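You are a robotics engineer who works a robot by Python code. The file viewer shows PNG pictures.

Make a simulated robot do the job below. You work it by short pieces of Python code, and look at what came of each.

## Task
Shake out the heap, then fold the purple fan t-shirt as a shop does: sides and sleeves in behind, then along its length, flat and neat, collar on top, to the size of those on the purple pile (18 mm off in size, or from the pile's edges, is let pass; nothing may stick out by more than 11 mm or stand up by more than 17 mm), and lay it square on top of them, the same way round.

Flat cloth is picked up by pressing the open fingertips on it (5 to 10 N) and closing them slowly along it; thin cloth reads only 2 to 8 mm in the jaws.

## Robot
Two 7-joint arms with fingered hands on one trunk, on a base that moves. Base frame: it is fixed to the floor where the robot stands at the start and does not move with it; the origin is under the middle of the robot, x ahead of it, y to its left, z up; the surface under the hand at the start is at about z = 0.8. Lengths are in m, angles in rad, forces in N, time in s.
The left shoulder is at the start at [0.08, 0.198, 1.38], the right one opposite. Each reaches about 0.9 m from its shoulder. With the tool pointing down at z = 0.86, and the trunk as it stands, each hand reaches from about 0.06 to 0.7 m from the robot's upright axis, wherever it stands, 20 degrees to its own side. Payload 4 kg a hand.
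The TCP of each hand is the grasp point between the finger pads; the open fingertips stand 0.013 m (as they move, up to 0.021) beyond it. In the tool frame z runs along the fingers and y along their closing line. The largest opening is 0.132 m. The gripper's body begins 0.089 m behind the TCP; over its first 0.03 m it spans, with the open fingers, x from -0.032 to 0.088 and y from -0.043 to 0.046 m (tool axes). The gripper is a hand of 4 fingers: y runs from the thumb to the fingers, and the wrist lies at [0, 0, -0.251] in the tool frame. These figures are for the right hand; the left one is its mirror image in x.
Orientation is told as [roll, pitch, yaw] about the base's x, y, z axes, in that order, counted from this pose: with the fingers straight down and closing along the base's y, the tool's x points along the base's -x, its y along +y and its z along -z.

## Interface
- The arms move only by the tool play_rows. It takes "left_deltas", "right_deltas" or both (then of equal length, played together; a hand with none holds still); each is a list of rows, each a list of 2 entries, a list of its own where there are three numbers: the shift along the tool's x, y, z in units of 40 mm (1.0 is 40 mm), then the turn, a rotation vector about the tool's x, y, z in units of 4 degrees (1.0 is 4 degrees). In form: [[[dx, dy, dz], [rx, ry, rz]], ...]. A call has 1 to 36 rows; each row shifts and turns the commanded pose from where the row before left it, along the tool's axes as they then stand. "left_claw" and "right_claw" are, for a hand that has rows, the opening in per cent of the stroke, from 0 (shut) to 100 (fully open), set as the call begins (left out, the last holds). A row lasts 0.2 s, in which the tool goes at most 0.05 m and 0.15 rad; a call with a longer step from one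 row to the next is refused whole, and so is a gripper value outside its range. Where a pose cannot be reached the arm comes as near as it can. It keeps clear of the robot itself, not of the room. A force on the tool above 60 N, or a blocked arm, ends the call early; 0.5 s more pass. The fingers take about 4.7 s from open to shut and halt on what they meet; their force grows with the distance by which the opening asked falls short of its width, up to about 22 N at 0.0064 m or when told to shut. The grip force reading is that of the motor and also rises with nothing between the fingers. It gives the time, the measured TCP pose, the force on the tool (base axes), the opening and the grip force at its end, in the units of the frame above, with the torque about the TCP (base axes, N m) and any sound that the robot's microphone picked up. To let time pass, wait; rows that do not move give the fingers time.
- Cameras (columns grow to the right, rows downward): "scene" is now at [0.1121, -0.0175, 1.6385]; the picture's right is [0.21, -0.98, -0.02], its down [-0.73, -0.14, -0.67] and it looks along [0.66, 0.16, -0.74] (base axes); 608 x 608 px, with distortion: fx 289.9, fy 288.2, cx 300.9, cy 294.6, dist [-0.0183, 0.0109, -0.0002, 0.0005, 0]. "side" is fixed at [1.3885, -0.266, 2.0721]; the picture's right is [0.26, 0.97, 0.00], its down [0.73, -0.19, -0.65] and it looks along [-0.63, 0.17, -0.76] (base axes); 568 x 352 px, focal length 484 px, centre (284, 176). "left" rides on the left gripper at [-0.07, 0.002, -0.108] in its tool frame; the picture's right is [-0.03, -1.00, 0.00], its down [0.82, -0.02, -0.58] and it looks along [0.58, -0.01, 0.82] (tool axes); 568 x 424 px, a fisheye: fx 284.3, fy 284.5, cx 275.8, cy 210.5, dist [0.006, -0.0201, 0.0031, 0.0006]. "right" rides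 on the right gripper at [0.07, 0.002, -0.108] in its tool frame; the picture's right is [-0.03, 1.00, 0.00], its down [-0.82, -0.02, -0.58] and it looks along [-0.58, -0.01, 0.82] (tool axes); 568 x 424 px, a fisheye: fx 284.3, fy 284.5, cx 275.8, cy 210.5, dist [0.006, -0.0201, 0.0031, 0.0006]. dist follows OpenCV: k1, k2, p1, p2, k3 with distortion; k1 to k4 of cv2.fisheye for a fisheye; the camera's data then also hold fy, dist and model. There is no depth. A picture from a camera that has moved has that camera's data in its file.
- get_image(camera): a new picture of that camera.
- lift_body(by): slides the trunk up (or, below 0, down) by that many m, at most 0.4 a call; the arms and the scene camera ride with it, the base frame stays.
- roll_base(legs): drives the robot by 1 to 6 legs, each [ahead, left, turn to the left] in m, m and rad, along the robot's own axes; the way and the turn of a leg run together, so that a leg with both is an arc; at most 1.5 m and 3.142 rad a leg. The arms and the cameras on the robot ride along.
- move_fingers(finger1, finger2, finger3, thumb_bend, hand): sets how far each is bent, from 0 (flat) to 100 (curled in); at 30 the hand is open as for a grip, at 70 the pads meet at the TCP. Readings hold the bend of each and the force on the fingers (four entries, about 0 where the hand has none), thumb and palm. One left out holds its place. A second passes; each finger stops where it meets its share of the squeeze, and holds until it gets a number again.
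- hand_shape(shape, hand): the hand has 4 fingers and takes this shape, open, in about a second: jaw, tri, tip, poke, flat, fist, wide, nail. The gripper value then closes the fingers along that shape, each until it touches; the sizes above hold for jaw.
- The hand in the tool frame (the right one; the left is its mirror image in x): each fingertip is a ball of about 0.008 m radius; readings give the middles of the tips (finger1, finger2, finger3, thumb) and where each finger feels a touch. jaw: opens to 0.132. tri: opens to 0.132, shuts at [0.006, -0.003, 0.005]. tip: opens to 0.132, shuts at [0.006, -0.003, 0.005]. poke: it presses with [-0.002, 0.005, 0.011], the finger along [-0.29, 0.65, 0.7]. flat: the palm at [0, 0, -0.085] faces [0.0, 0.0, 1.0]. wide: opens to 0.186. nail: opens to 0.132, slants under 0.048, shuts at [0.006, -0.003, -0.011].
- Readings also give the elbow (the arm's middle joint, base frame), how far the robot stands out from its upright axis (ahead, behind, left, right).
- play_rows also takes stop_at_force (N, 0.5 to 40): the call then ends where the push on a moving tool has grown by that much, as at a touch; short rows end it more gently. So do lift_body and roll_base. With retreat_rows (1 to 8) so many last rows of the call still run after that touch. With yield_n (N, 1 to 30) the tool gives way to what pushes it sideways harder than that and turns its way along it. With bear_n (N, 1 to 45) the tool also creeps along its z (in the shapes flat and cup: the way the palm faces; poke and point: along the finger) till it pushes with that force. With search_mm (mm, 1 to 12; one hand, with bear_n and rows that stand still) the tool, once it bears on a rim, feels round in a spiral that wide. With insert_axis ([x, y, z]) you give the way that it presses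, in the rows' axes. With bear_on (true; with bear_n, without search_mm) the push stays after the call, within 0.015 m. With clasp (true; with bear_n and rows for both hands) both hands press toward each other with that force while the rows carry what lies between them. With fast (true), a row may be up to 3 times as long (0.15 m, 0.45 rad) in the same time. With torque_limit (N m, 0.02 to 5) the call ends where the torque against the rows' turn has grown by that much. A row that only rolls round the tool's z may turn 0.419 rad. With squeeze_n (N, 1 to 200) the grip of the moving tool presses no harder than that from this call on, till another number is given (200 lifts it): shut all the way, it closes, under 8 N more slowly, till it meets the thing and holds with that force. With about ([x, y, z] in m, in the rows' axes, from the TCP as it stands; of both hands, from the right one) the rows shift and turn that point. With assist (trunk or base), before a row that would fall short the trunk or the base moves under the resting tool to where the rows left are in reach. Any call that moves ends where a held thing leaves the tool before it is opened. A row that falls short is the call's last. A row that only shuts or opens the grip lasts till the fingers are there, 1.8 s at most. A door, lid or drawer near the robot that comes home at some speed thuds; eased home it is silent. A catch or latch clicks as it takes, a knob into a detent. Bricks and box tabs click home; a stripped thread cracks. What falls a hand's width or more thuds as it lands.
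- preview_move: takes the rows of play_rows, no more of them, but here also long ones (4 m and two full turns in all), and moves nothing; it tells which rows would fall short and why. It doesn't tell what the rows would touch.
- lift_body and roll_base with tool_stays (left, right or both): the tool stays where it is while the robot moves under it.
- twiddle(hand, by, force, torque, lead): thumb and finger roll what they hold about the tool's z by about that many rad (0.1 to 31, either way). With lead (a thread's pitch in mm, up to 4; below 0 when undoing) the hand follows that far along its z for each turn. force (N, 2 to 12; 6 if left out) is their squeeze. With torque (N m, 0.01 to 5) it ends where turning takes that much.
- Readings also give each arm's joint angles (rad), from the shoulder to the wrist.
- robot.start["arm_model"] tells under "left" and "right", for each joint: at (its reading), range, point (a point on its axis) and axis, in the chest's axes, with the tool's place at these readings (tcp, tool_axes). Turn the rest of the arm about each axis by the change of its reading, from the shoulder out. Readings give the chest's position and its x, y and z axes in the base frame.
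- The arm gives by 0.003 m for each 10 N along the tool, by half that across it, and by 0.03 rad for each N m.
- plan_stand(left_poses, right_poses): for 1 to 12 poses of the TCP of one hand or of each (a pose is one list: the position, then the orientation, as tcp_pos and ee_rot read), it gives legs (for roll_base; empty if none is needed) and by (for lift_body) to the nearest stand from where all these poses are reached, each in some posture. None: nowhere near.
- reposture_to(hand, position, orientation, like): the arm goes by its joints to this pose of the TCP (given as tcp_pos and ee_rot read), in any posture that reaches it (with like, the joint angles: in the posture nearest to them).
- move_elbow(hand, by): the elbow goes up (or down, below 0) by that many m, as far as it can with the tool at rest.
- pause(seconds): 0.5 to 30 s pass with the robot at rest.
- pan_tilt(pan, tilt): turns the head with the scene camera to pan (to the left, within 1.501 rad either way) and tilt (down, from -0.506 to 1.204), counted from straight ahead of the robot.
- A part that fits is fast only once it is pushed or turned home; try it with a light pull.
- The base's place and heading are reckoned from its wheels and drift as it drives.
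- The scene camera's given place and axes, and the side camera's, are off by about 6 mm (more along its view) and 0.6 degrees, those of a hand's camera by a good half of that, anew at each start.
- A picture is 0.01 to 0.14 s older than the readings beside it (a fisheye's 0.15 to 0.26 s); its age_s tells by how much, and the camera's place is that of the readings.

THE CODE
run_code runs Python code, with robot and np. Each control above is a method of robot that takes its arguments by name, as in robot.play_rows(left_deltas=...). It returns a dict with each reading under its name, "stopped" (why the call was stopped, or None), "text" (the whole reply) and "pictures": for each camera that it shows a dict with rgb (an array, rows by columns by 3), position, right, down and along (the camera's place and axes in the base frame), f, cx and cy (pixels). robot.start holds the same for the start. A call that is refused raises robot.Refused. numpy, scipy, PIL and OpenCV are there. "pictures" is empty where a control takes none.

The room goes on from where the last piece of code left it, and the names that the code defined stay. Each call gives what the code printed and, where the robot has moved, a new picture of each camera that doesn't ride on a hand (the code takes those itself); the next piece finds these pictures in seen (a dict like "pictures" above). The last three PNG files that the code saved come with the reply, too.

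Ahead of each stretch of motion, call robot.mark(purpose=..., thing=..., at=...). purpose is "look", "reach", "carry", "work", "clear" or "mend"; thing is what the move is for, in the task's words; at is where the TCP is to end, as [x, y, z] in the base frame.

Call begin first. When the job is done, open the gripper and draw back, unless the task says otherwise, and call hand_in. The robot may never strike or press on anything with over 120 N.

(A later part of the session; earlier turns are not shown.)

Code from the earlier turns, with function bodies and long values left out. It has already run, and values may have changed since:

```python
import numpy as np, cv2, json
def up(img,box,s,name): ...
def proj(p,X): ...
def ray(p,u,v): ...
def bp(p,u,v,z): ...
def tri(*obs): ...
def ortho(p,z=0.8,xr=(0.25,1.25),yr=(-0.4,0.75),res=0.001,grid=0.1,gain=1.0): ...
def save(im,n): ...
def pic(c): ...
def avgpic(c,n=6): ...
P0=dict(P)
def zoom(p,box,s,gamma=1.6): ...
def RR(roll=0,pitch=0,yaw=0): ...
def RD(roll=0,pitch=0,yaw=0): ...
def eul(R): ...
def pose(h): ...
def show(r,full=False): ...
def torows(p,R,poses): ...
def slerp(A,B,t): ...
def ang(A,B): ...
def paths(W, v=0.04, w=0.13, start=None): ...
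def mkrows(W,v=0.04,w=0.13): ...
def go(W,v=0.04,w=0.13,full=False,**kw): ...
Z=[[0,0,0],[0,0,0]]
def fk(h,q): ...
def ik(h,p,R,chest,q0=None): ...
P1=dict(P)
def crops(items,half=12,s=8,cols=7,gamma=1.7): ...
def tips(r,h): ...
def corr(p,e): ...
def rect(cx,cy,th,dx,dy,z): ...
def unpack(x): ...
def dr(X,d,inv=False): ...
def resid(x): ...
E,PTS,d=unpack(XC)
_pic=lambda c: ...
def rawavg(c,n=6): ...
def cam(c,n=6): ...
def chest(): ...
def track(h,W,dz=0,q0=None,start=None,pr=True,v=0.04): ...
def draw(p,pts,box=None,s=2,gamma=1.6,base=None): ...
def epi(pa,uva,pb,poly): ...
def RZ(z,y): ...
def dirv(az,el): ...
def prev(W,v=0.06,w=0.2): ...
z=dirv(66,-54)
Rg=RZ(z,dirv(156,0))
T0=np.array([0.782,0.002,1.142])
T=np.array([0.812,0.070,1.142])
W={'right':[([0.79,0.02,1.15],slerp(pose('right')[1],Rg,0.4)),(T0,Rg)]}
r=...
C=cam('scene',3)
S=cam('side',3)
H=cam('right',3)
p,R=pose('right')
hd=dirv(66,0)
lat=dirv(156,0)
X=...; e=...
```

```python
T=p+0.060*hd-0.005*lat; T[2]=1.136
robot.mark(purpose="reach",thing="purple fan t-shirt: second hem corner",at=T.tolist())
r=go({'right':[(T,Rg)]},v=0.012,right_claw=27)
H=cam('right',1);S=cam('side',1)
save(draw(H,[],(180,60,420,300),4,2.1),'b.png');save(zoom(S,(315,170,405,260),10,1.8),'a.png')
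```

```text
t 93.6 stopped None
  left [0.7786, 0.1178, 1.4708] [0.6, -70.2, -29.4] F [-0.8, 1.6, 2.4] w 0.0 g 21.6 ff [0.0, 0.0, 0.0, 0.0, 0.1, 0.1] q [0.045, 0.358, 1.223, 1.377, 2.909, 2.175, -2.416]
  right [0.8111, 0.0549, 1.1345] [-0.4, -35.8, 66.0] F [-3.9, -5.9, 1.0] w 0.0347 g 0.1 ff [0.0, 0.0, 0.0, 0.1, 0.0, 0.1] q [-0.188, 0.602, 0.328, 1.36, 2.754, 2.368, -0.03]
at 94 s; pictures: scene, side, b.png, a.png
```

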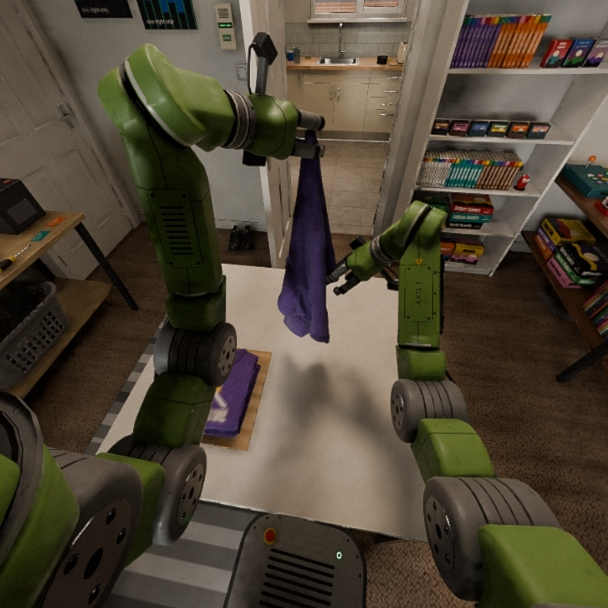

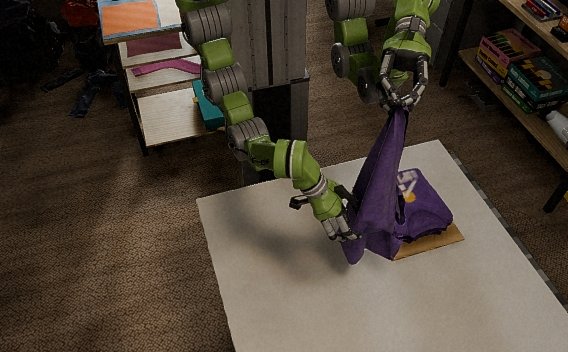

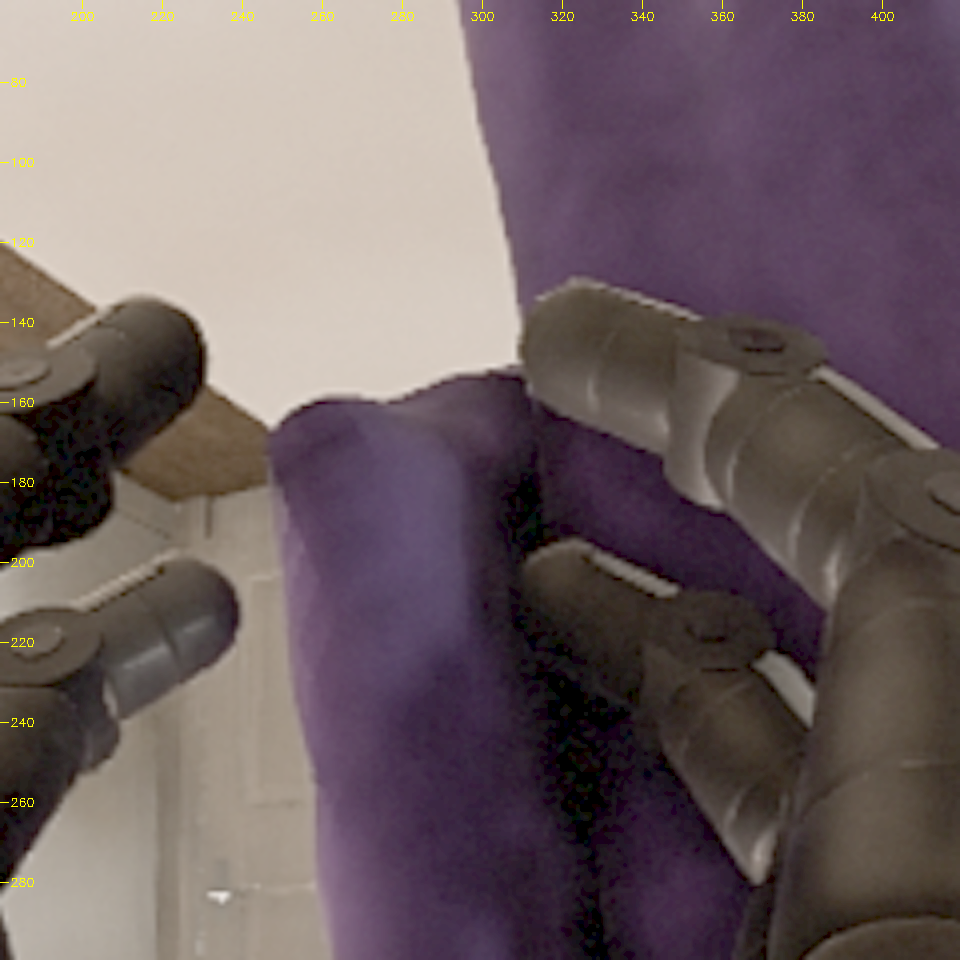

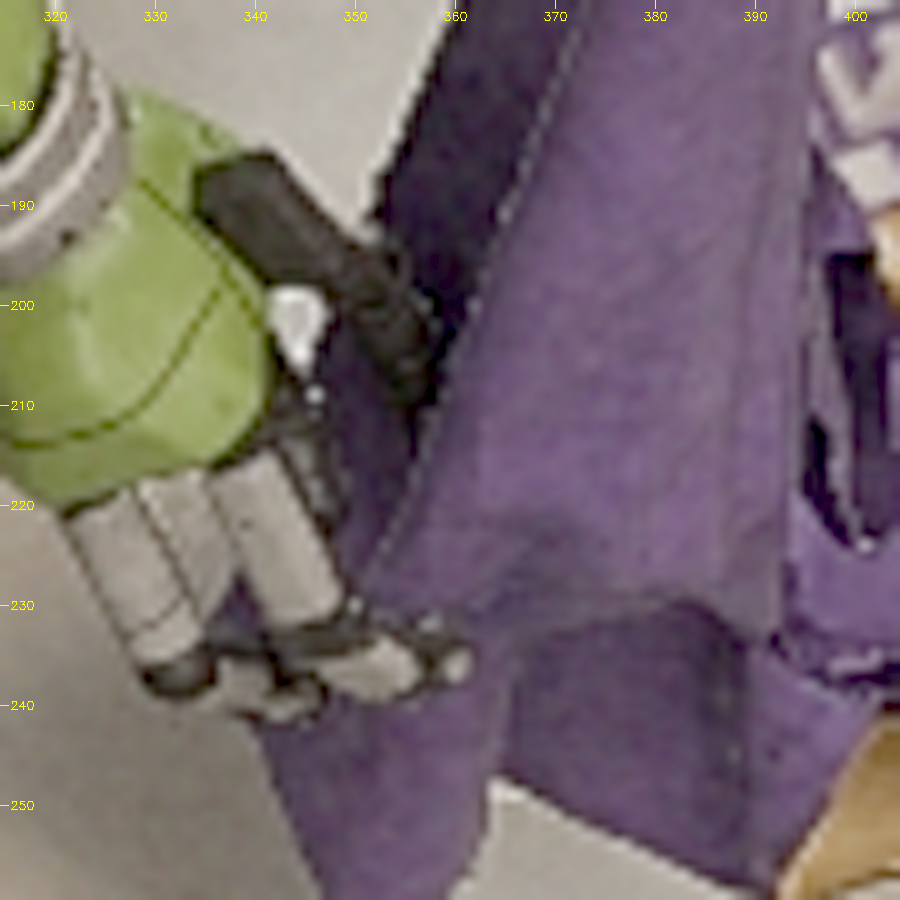

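```python
X,e=tri((H,248,168),(S,350,230)); p,R=pose('right'); print(X,e,R.T@(X-p))
r=go({'right':[(p+0.008*hd+[0,0,-0.002],Rg)]},v=0.008)
r=show(robot.play_rows(right_deltas=[Z],right_claw=0)); print(r['right_fingertips'])
H=cam('right',1);S=cam('side',1)
save(draw(H,[],(180,60,420,300),4,2.1),'b.png');save(zoom(S,(315,170,405,260),10,1.8),'a.png')
```

```text
[0.8195 0.0482 1.1277] [0.0028769959261767575, 0.0028769959261767454] [ 0.0062 -0.0104  0.004 ]
t 97.0 stopped None
  left [0.7785, 0.1177, 1.4708] [0.6, -70.2, -29.4] F [-0.1, 1.0, 2.4] w 0.0 g 21.6 ff [0.0, 0.1, 0.0, 0.1, 0.1, 0.1] q [0.045, 0.358, 1.225, 1.377, 2.909, 2.176, -2.416]
  right [0.8145, 0.0622, 1.1329] [-0.3, -35.8, 66.6] F [-4.4, -5.5, 0.4] w 0.0347 g 0.0 ff [0.1, 0.1, 0.1, 0.1, 0.1, 0.0] q [-0.199, 0.62, 0.314, 1.339, 2.772, 2.339, -0.017]
t 98.8 stopped None
  left [0.7785, 0.1175, 1.4708] [0.7, -70.2, -29.5] F [0.8, 1.1, 3.0] w 0.0 g 22.6 ff [0.0, 0.0, 0.0, 0.1, 0.0, 0.0] q [0.045, 0.358, 1.223, 1.377, 2.909, 2.175, -2.416]
  right [0.8144, 0.0619, 1.1327] [-0.3, -35.9, 66.5] F [-4.0, -6.0, 1.0] w 0.0 g 8.2 ff [0.1, 0.1, 0.0, 0.1, 0.1, 0.1] q [-0.199, 0.62, 0.314, 1.339, 2.772, 2.339, -0.016]
[[0.018, 0.0081, 0.0078], [-0.0184, 0.0081, 0.0081], [-0.018, -0.0102, 0.0065], [0.0174, -0.004, 0.0065]]
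at 99 s; pictures: scene, side, b.png, a.png
```

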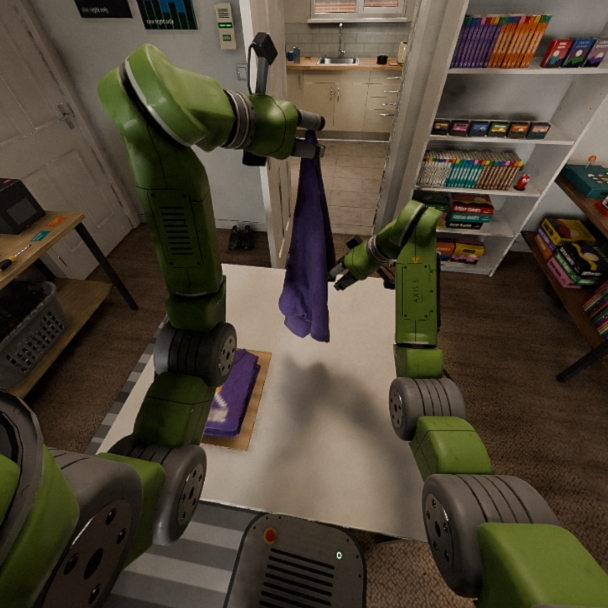

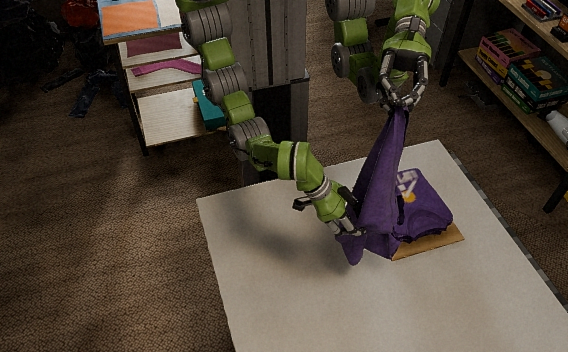

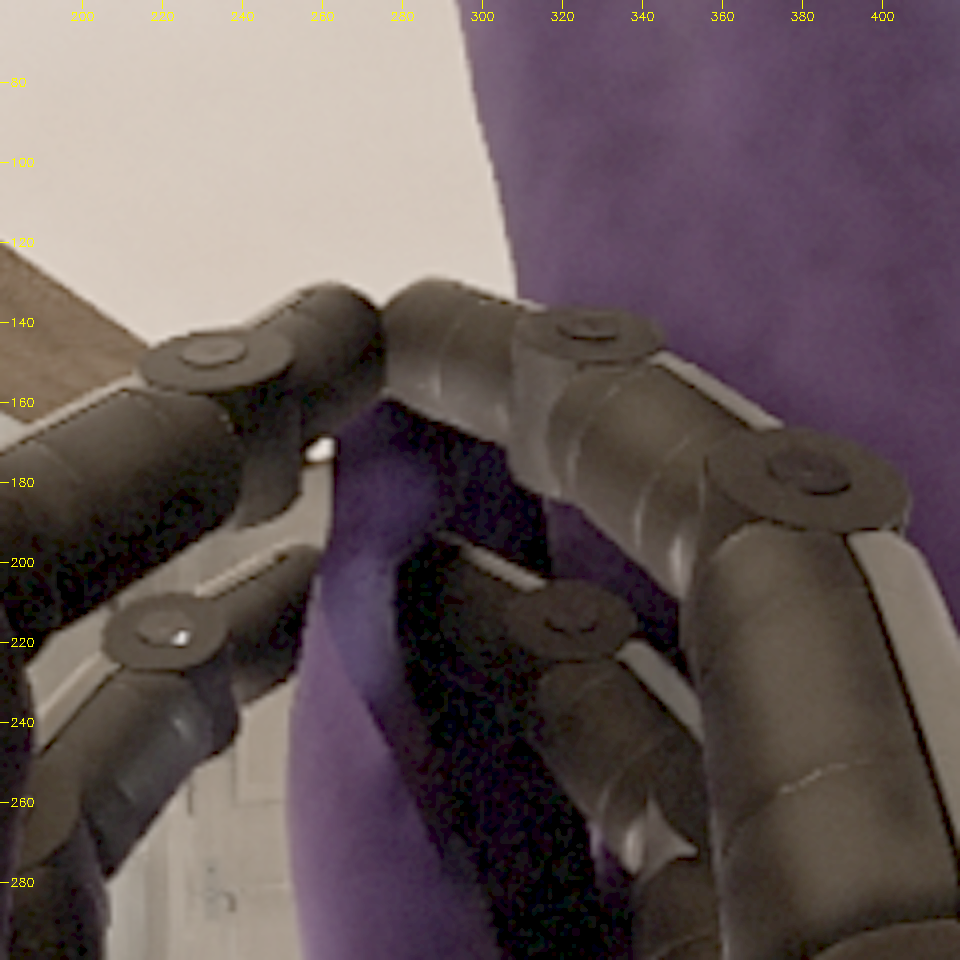

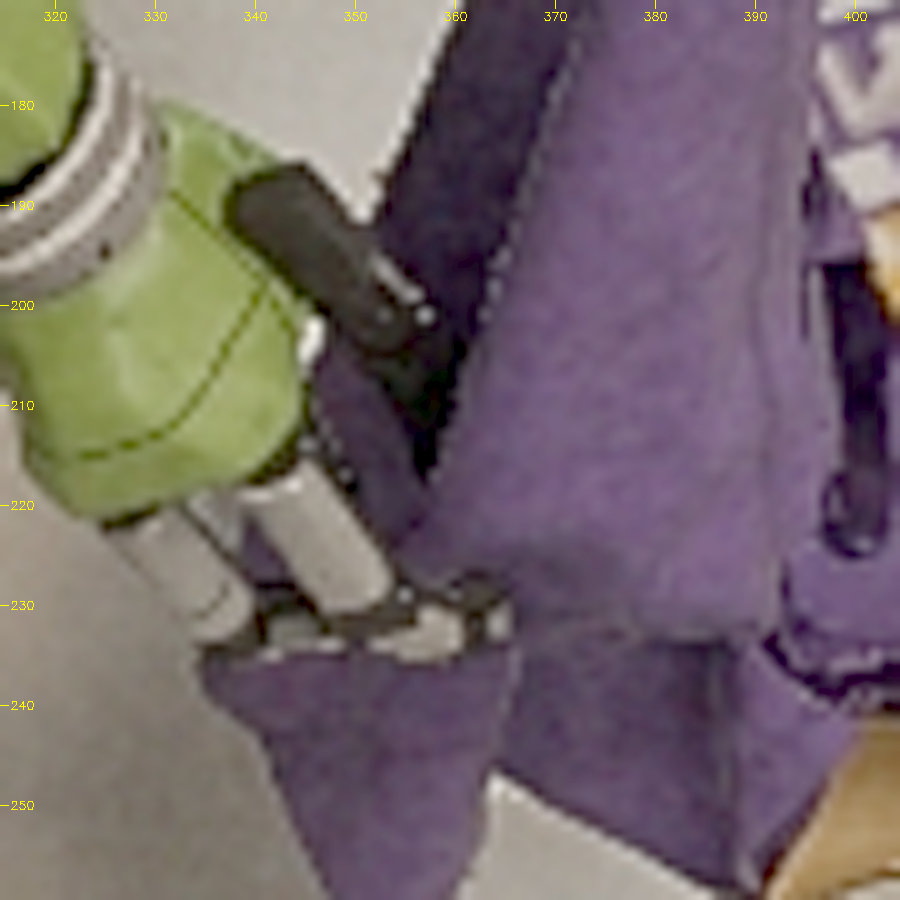

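```python
WL=[([0.78,0.14,1.45],RD(0,-70,-20)),([0.78,0.15,1.42],RD(0,-68,-10)),([0.78,0.15,1.41],RD(0,-65,0))]
WR=[([0.81,0.0,1.19],RD(-15,-25,68)),([0.79,-0.10,1.27],RD(-38,-12,75)),([0.78,-0.165,1.40],RD(-60,0,82))]
for a,b in zip(WL,WR): print(np.linalg.norm(np.array(a[0])-b[0]))
track('right',WR)
r=prev({'left':WL,'right':WR})
if 'every row' in r['text']:
    robot.mark(purpose="work",thing="purple fan t-shirt: spread it by the hem to shake it out",at=[0.78,-0.165,1.40])
    r=go({'left':WL,'right':WR},v=0.03,w=0.12)
    C=cam('scene',1);S=cam('side',1)
    save(np.hstack([zoom(C,(220,110,460,400),3.2,2.1),zoom(S,(220,50,460,340),3.2,1.7)]),'a.png')
```

```text
0.2968164415931166
0.2917190429162964
0.3151586901863885
   [0.81 0.   1.19] [-0.16  0.52  0.59  1.37  2.22  2.72 -0.41] 0.0
   [ 0.79 -0.1   1.27] [-0.12  0.31  0.96  1.46  1.85  2.76 -0.81] 0.0
   [ 0.78  -0.165  1.4  ] [-0.03  0.38  1.03  1.6   1.94  2.56 -1.01] 0.0
8 rows: ['every row is in reach']
t 105.5 stopped None
  left [0.7822, 0.1527, 1.4092] [-0.4, -65.0, -0.8] F [0.6, -0.4, 1.9] w 0.0 g 21.6 ff [0.0, 0.1, 0.0, 0.1, 0.1, 0.0] q [-0.197, 0.133, 1.318, 1.431, 2.229, 2.175, -2.262]
  right [0.7811, -0.1651, 1.3997] [-59.8, -0.2, 81.9] F [-1.0, 0.1, 0.1] w 0.0 g 21.4 ff [0.0, 0.1, 0.0, 0.0, 0.0, 0.1] q [-0.136, 0.335, 1.119, 1.515, 1.897, 2.491, -0.946]
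at 106 s; pictures: scene, side, a.png
```

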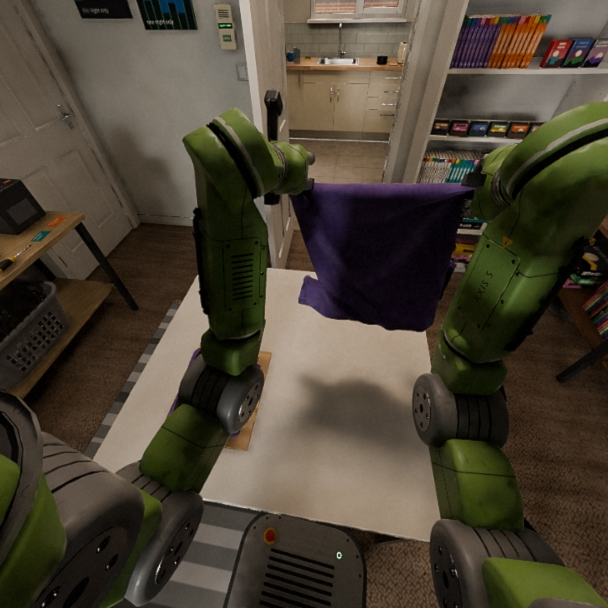

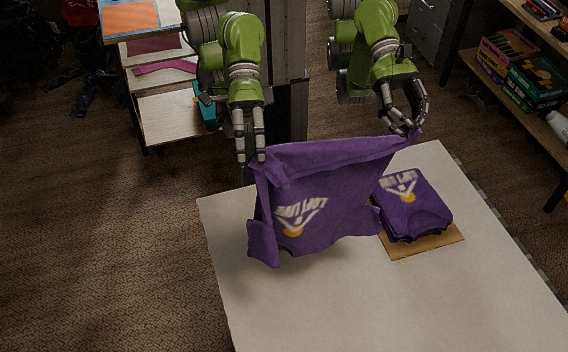

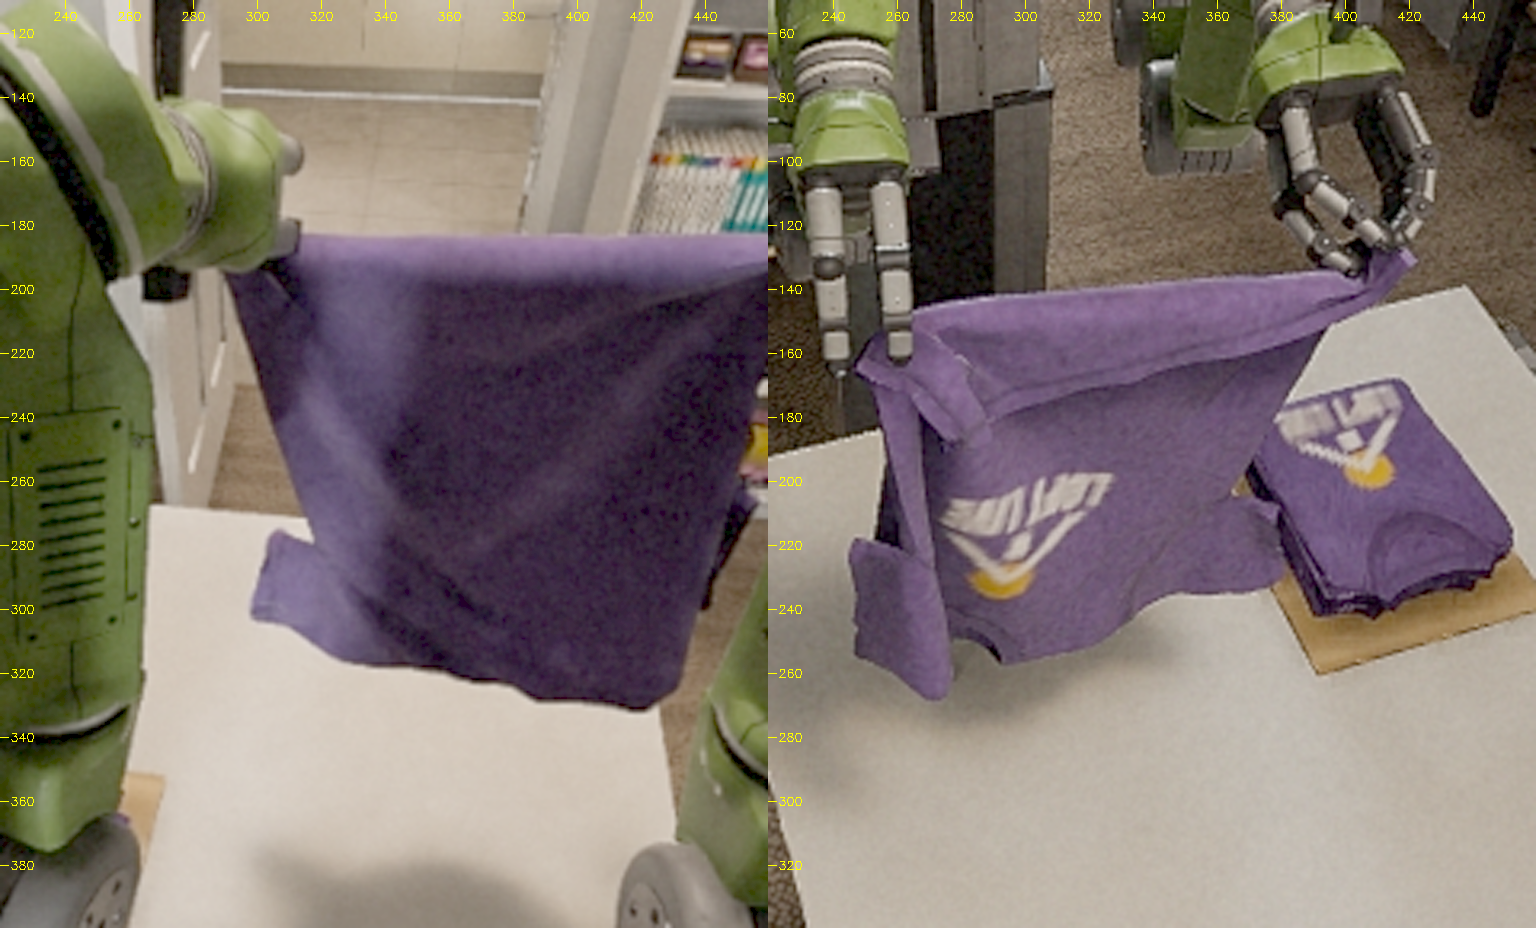

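```python
C=cam('scene',4);S=cam('side',6);H=cam('right',3);L=cam('left',3)
save(zoom(S,(230,115,430,285),6.5,1.7),'a.png')
save(draw(H,[],gamma=2.0),'b.png');save(draw(L,[],gamma=2.0),'c.png')
```

```text
at 112 s; pictures: a.png, b.png, c.png
```

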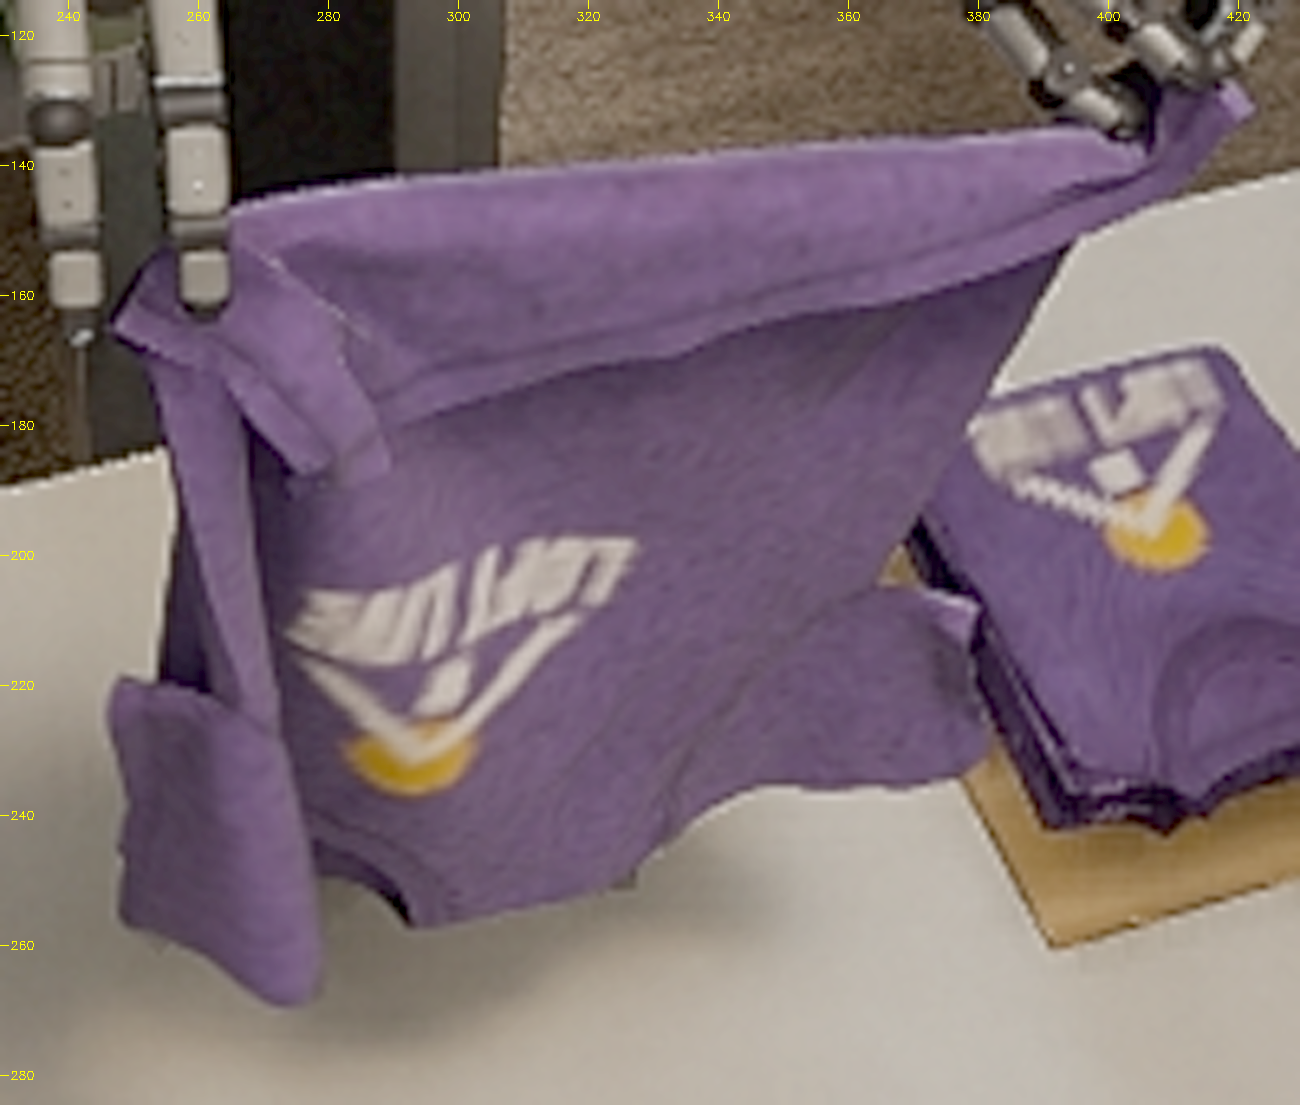

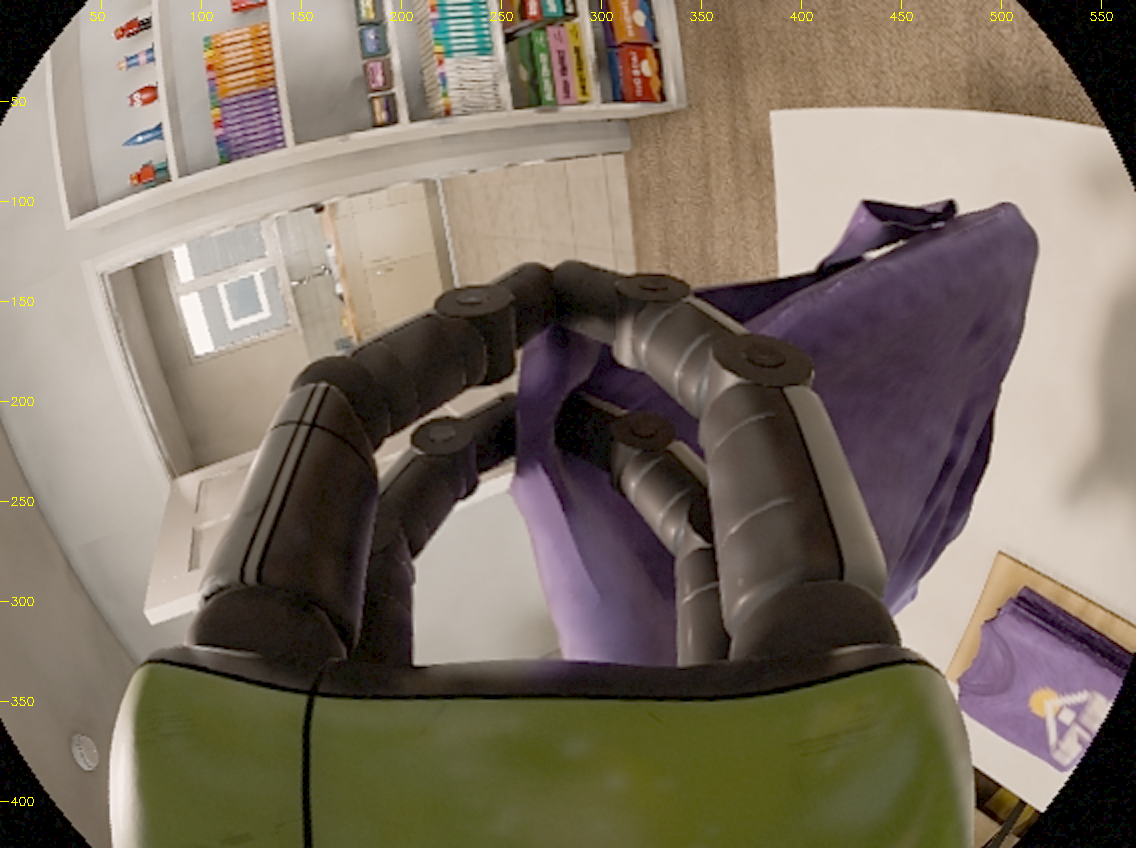

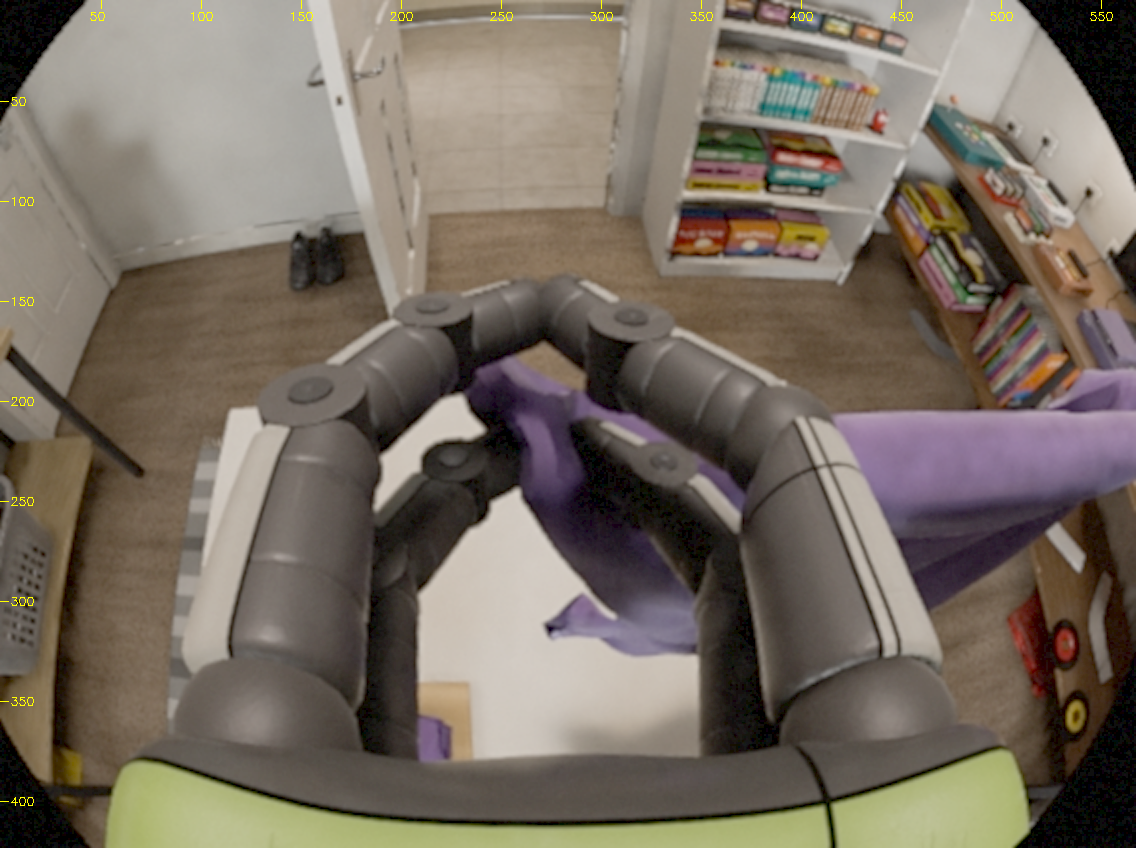

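```python
save(zoom(C,(280,165,480,340),6,2.2),'a.png')
pl,Rl=pose('left');pr,Rr=pose('right')
n=np.array([1.,0,0])
def onx(p,uv,x): d=ray(p,*uv); return p['position']+d*(x-p['position'][0])/d[0]
for nm,uv in[('neckL',(293,257)),('shL',(327,251)),('armpitL',(364,205)),('slvLtop',(379,208)),('slvLbot',(381,233)),('sun',(293,232)),('txtL',(328,198)),('txtR',(276,206))]:
    print(nm,onx(S,uv,0.78),proj(C,onx(S,uv,0.78)))
```

```text
neckL [ 0.78   -0.0749  0.9983] [380.5055 327.6783]
shL [0.78   0.0168 0.9896] [346.0436 324.1886]
armpitL [0.78   0.0947 1.1625] [320.2622 275.5006]
slvLtop [0.78   0.1368 1.1364] [302.8715 280.8483]
slvLbot [0.78   0.1621 1.0186] [294.3609 309.5898]
sun [ 0.78   -0.0773  1.1136] [390.6024 299.7817]
txtL [0.78   0.0013 1.2197] [363.8751 262.3291]
txtR [ 0.78   -0.118   1.2301] [422.6186 265.9401]
at 112 s; pictures: a.png
```

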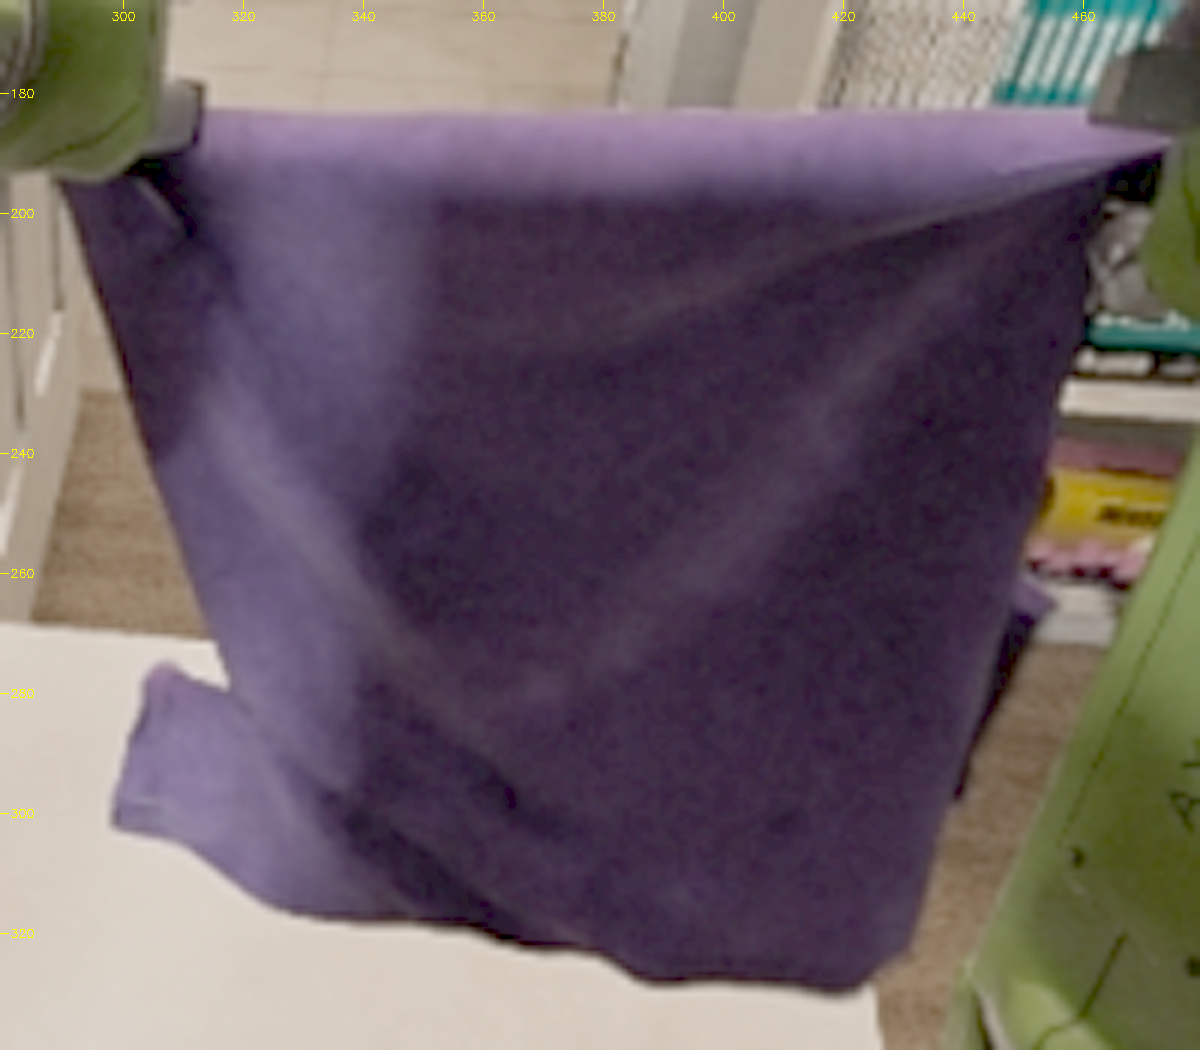

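```python
save(zoom(P0['side'],(60,0,420,210),3.5,2.2),'a.png')
for uv in[(145,153),(160,143),(225,128),(215,190),(300,172)]: print(uv,bp(corr(P0['side'],E['side']),*uv,0.0),bp(corr(P0['side'],E['side']),*uv,0.15))
L0=corr(P0['left'],E['left']);L1=corr(P1['left'],E['left'])
save(np.hstack([zoom(L0,(150,170,420,400),3,2),zoom(L1,(150,170,420,400),3,2)]),'b.png')
for x,z,pit in((0.62,1.22,-55),(0.62,1.22,-40),(0.66,1.22,-50),(0.58,1.22,-45)):
    prev({'left':[([x,0.15,z],RD(0,pit,0))],'right':[([x,-0.155,z-0.07],RD(pit+5,0,85))]})
```

```text
(145, 153) [-0.6746 -0.5479  0.    ] [-0.5252 -0.5275  0.15  ]
(160, 143) [-0.7347 -0.4556  0.    ] [-0.5809 -0.4419  0.15  ]
(225, 128) [-0.7645 -0.059   0.    ] [-0.6086 -0.074   0.15  ]
(215, 190) [-0.2994 -0.1985  0.    ] [-0.1772 -0.2034  0.15  ]
(300, 172) [-0.3082  0.2879  0.    ] [-0.1853  0.2478  0.15  ]
5 rows: ['every row is in reach']
5 rows: ['every row is in reach']
5 rows: ['every row is in reach']
6 rows: ['every row is in reach']
at 115 s; pictures: scene, side, a.png, b.png
```

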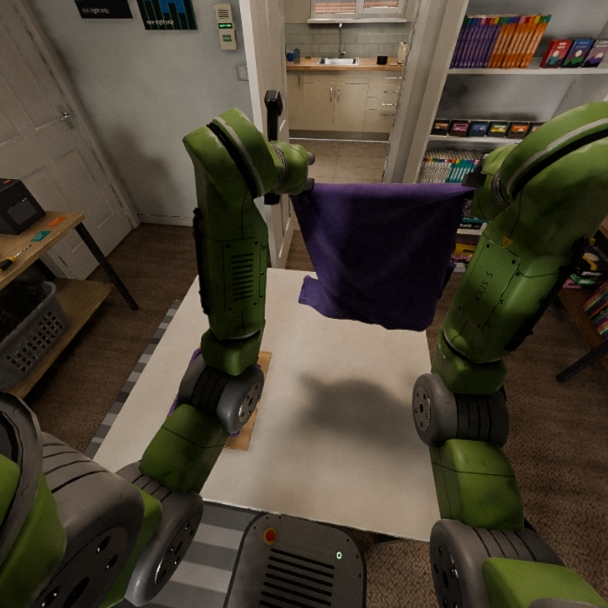

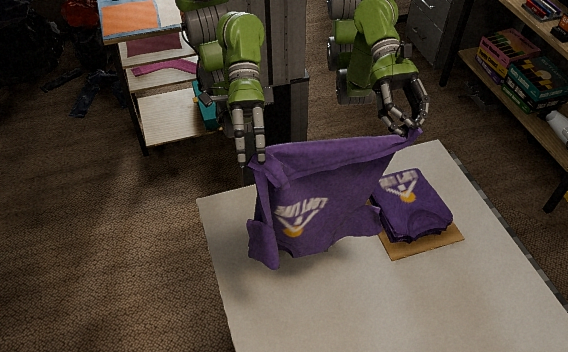

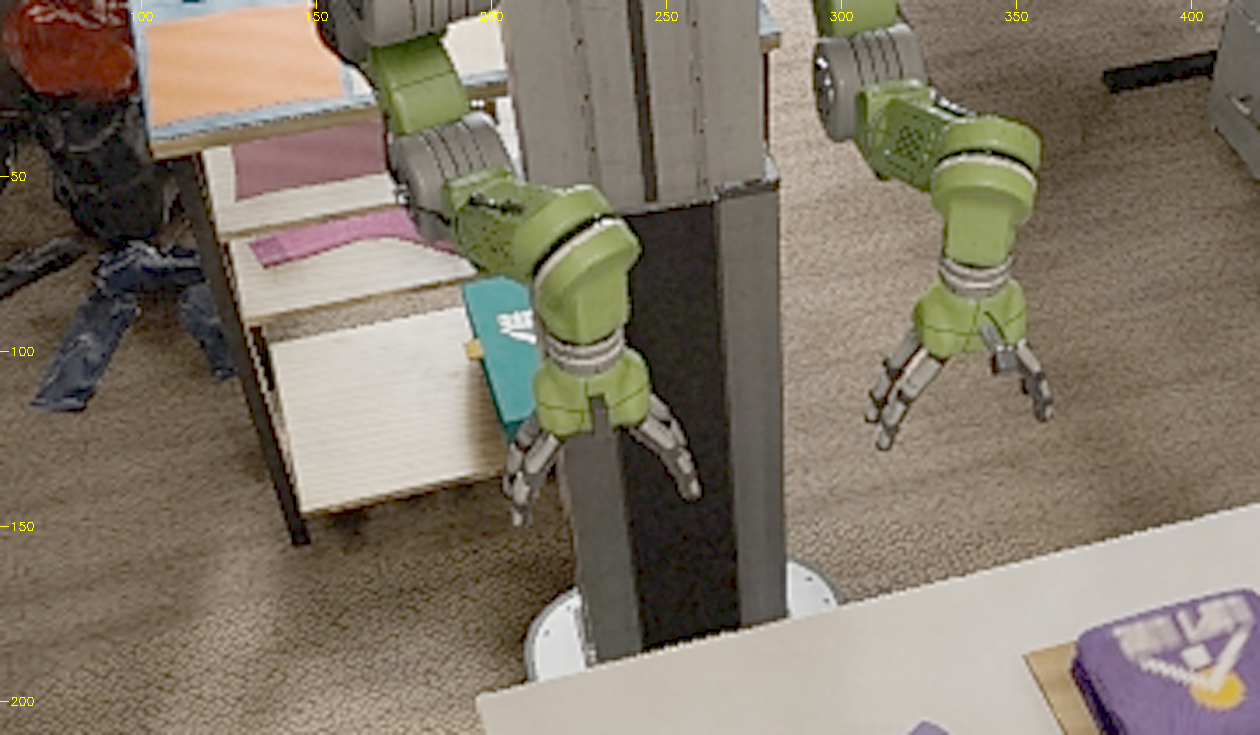

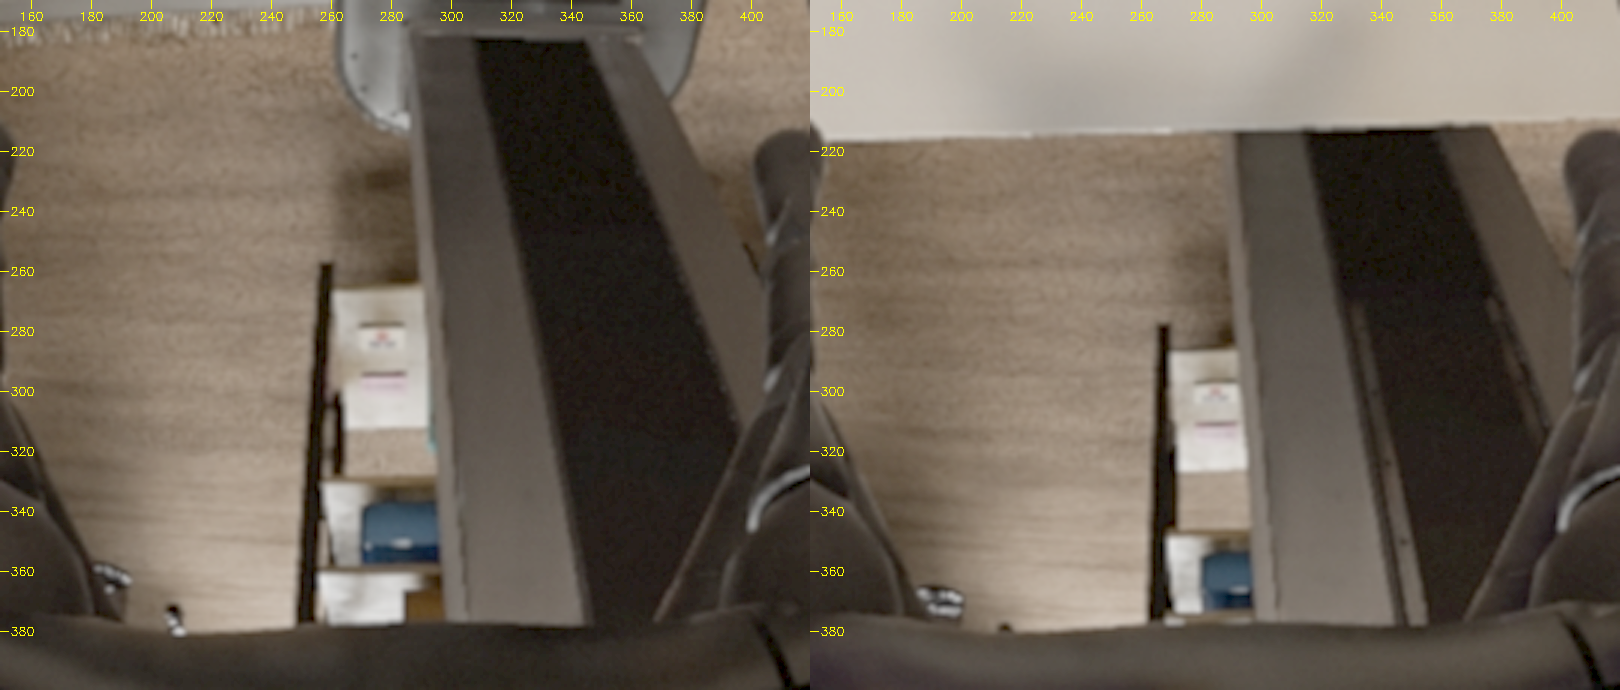

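```python
robot.mark(purpose="work",thing="purple fan t-shirt: shake it out straight",at=[0.78,-0.165,1.32])
pl,Rl=pose('left');pr,Rr=pose('right')
WL=[([0.78,0.14,1.41],Rl)];WR=[([0.78,-0.168,1.315],RD(-55,0,85))]
r=go({'left':WL,'right':WR},v=0.035)
pl,Rl=pose('left');pr,Rr=pose('right')
offs=[[-0.02,0,-0.08]]*2+[[0,0,0]]*2
offs=offs*2
r=show(robot.play_rows(left_deltas=torows(pl,Rl,[(pl+o,Rl) for o in offs]),right_deltas=torows(pr,Rr,[(pr+o,Rr) for o in offs]),fast=True))
C=cam('scene',1);S=cam('side',1)
save(np.hstack([zoom(C,(240,130,480,400),3.2,2.1),zoom(S,(200,50,440,320),3.2,1.7)]),'a.png')
```

```text
t 116.3 stopped None
  left [0.7804, 0.1402, 1.4099] [-0.3, -65.0, -0.8] F [0.2, 0.4, 0.2] w 0.0 g 22.0 ff [0.0, 0.0, 0.0, 0.0, 0.0, 0.0] q [-0.237, 0.136, 1.321, 1.421, 2.192, 2.173, -2.251]
  right [0.7795, -0.1682, 1.3147] [-54.9, -0.1, 85.2] F [-3.2, -0.1, -0.8] w 0.0 g 22.1 ff [0.0, 0.1, 0.0, 0.1, 0.0, 0.0] q [-0.08, 0.187, 0.988, 1.677, 2.058, 2.428, -0.901]
t 119.3 stopped None
  left [0.7826, 0.1403, 1.4086] [-0.2, -64.7, -1.0] F [1.0, 0.2, 0.5] w 0.0 g 22.1 ff [0.0, 0.0, 0.0, 0.0, 0.1, 0.1] q [-0.234, 0.131, 1.335, 1.398, 2.204, 2.157, -2.241]
  right [0.7825, -0.1683, 1.3139] [-54.9, 0.0, 85.2] F [-2.3, -0.9, 0.6] w 0.0 g 21.9 ff [0.1, 0.0, 0.0, 0.1, 0.0, 0.0] q [-0.08, 0.199, 0.97, 1.676, 2.063, 2.417, -0.894]
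at 120 s; pictures: scene, side, a.png
```

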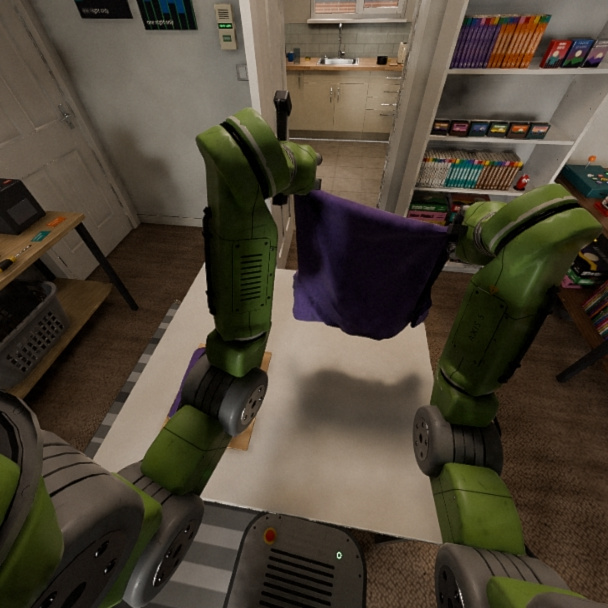

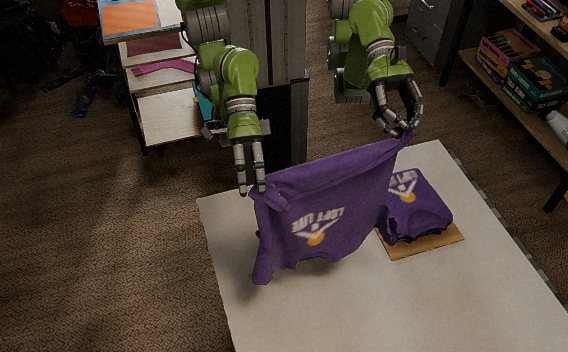

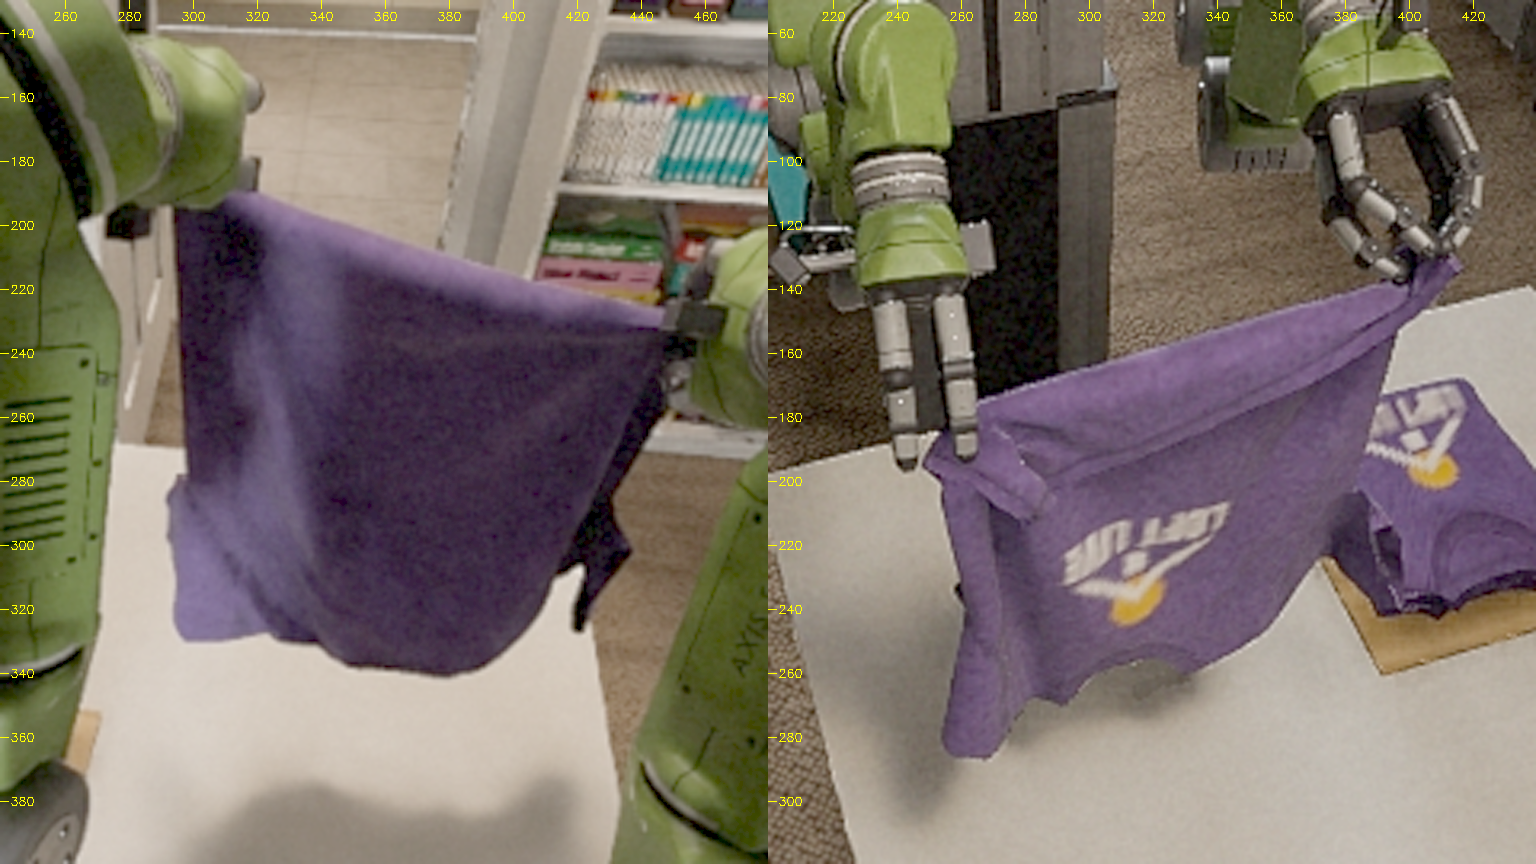

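```python
C=cam('scene',2);S=cam('side',2)
save(np.hstack([zoom(C,(280,170,460,360),4.4,2.1),zoom(S,(235,110,425,300),4.4,1.7)]),'a.png')
sc=[(296,329),(320,328),(336,331),(348,337),(380,341),(395,336),(413,310),(421,309),(420,327),(436,302)]
for uv in[(262,286),(292,270),(330,262),(355,247),(372,226),(395,240)]:
    e,X,u=epi(S,uv,C,sc); print(uv,round(e,4),X,u)
for x,z,pit in((0.54,1.26,-45),(0.54,1.26,-55),(0.50,1.26,-45),(0.58,1.26,-50)):
    prev({'left':[([x,0.14,z],RD(0,pit,0))],'right':[([x,-0.168,z-0.09],RD(pit+5,0,85))]})
```

```text
(262, 286) 0.0004 [ 0.8489 -0.1718  1.0175] [418.6 309.3]
(292, 270) 0.0001 [ 0.7809 -0.0765  0.934 ] [376.8 340.6]
(330, 262) 0.0005 [0.7843 0.0276 0.936 ] [340.8 333.4]
(355, 247) 0.0002 [0.7706 0.1009 0.9604] [315.2 328.2]
(372, 226) 0.0048 [0.7373 0.153  0.9914] [296. 329.]
(395, 240) 0.03 [0.7729 0.1847 0.9542] [296. 329.]
5 rows: ['every row is in reach']
5 rows: ['every row is in reach']
6 rows: ["left hand would fall short: row 6 (row 6: the arm would meet the robot's body; short by 0.041 m and 0.052 rad; no clear posture reaches the last pose from here; it does with the base -0.071 m ahead and 0.071 to the left; it does w", "right hand would fall short: row 6 (row 6: the arm would meet the robot's body; short by 0.026 m and 0.017 rad; the last pose is in reach with the trunk moved by 0.05 m; with assist the robot looks for a place from which the rows "]
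5 rows: ['every row is in reach']
at 126 s; pictures: scene, side, a.png
```

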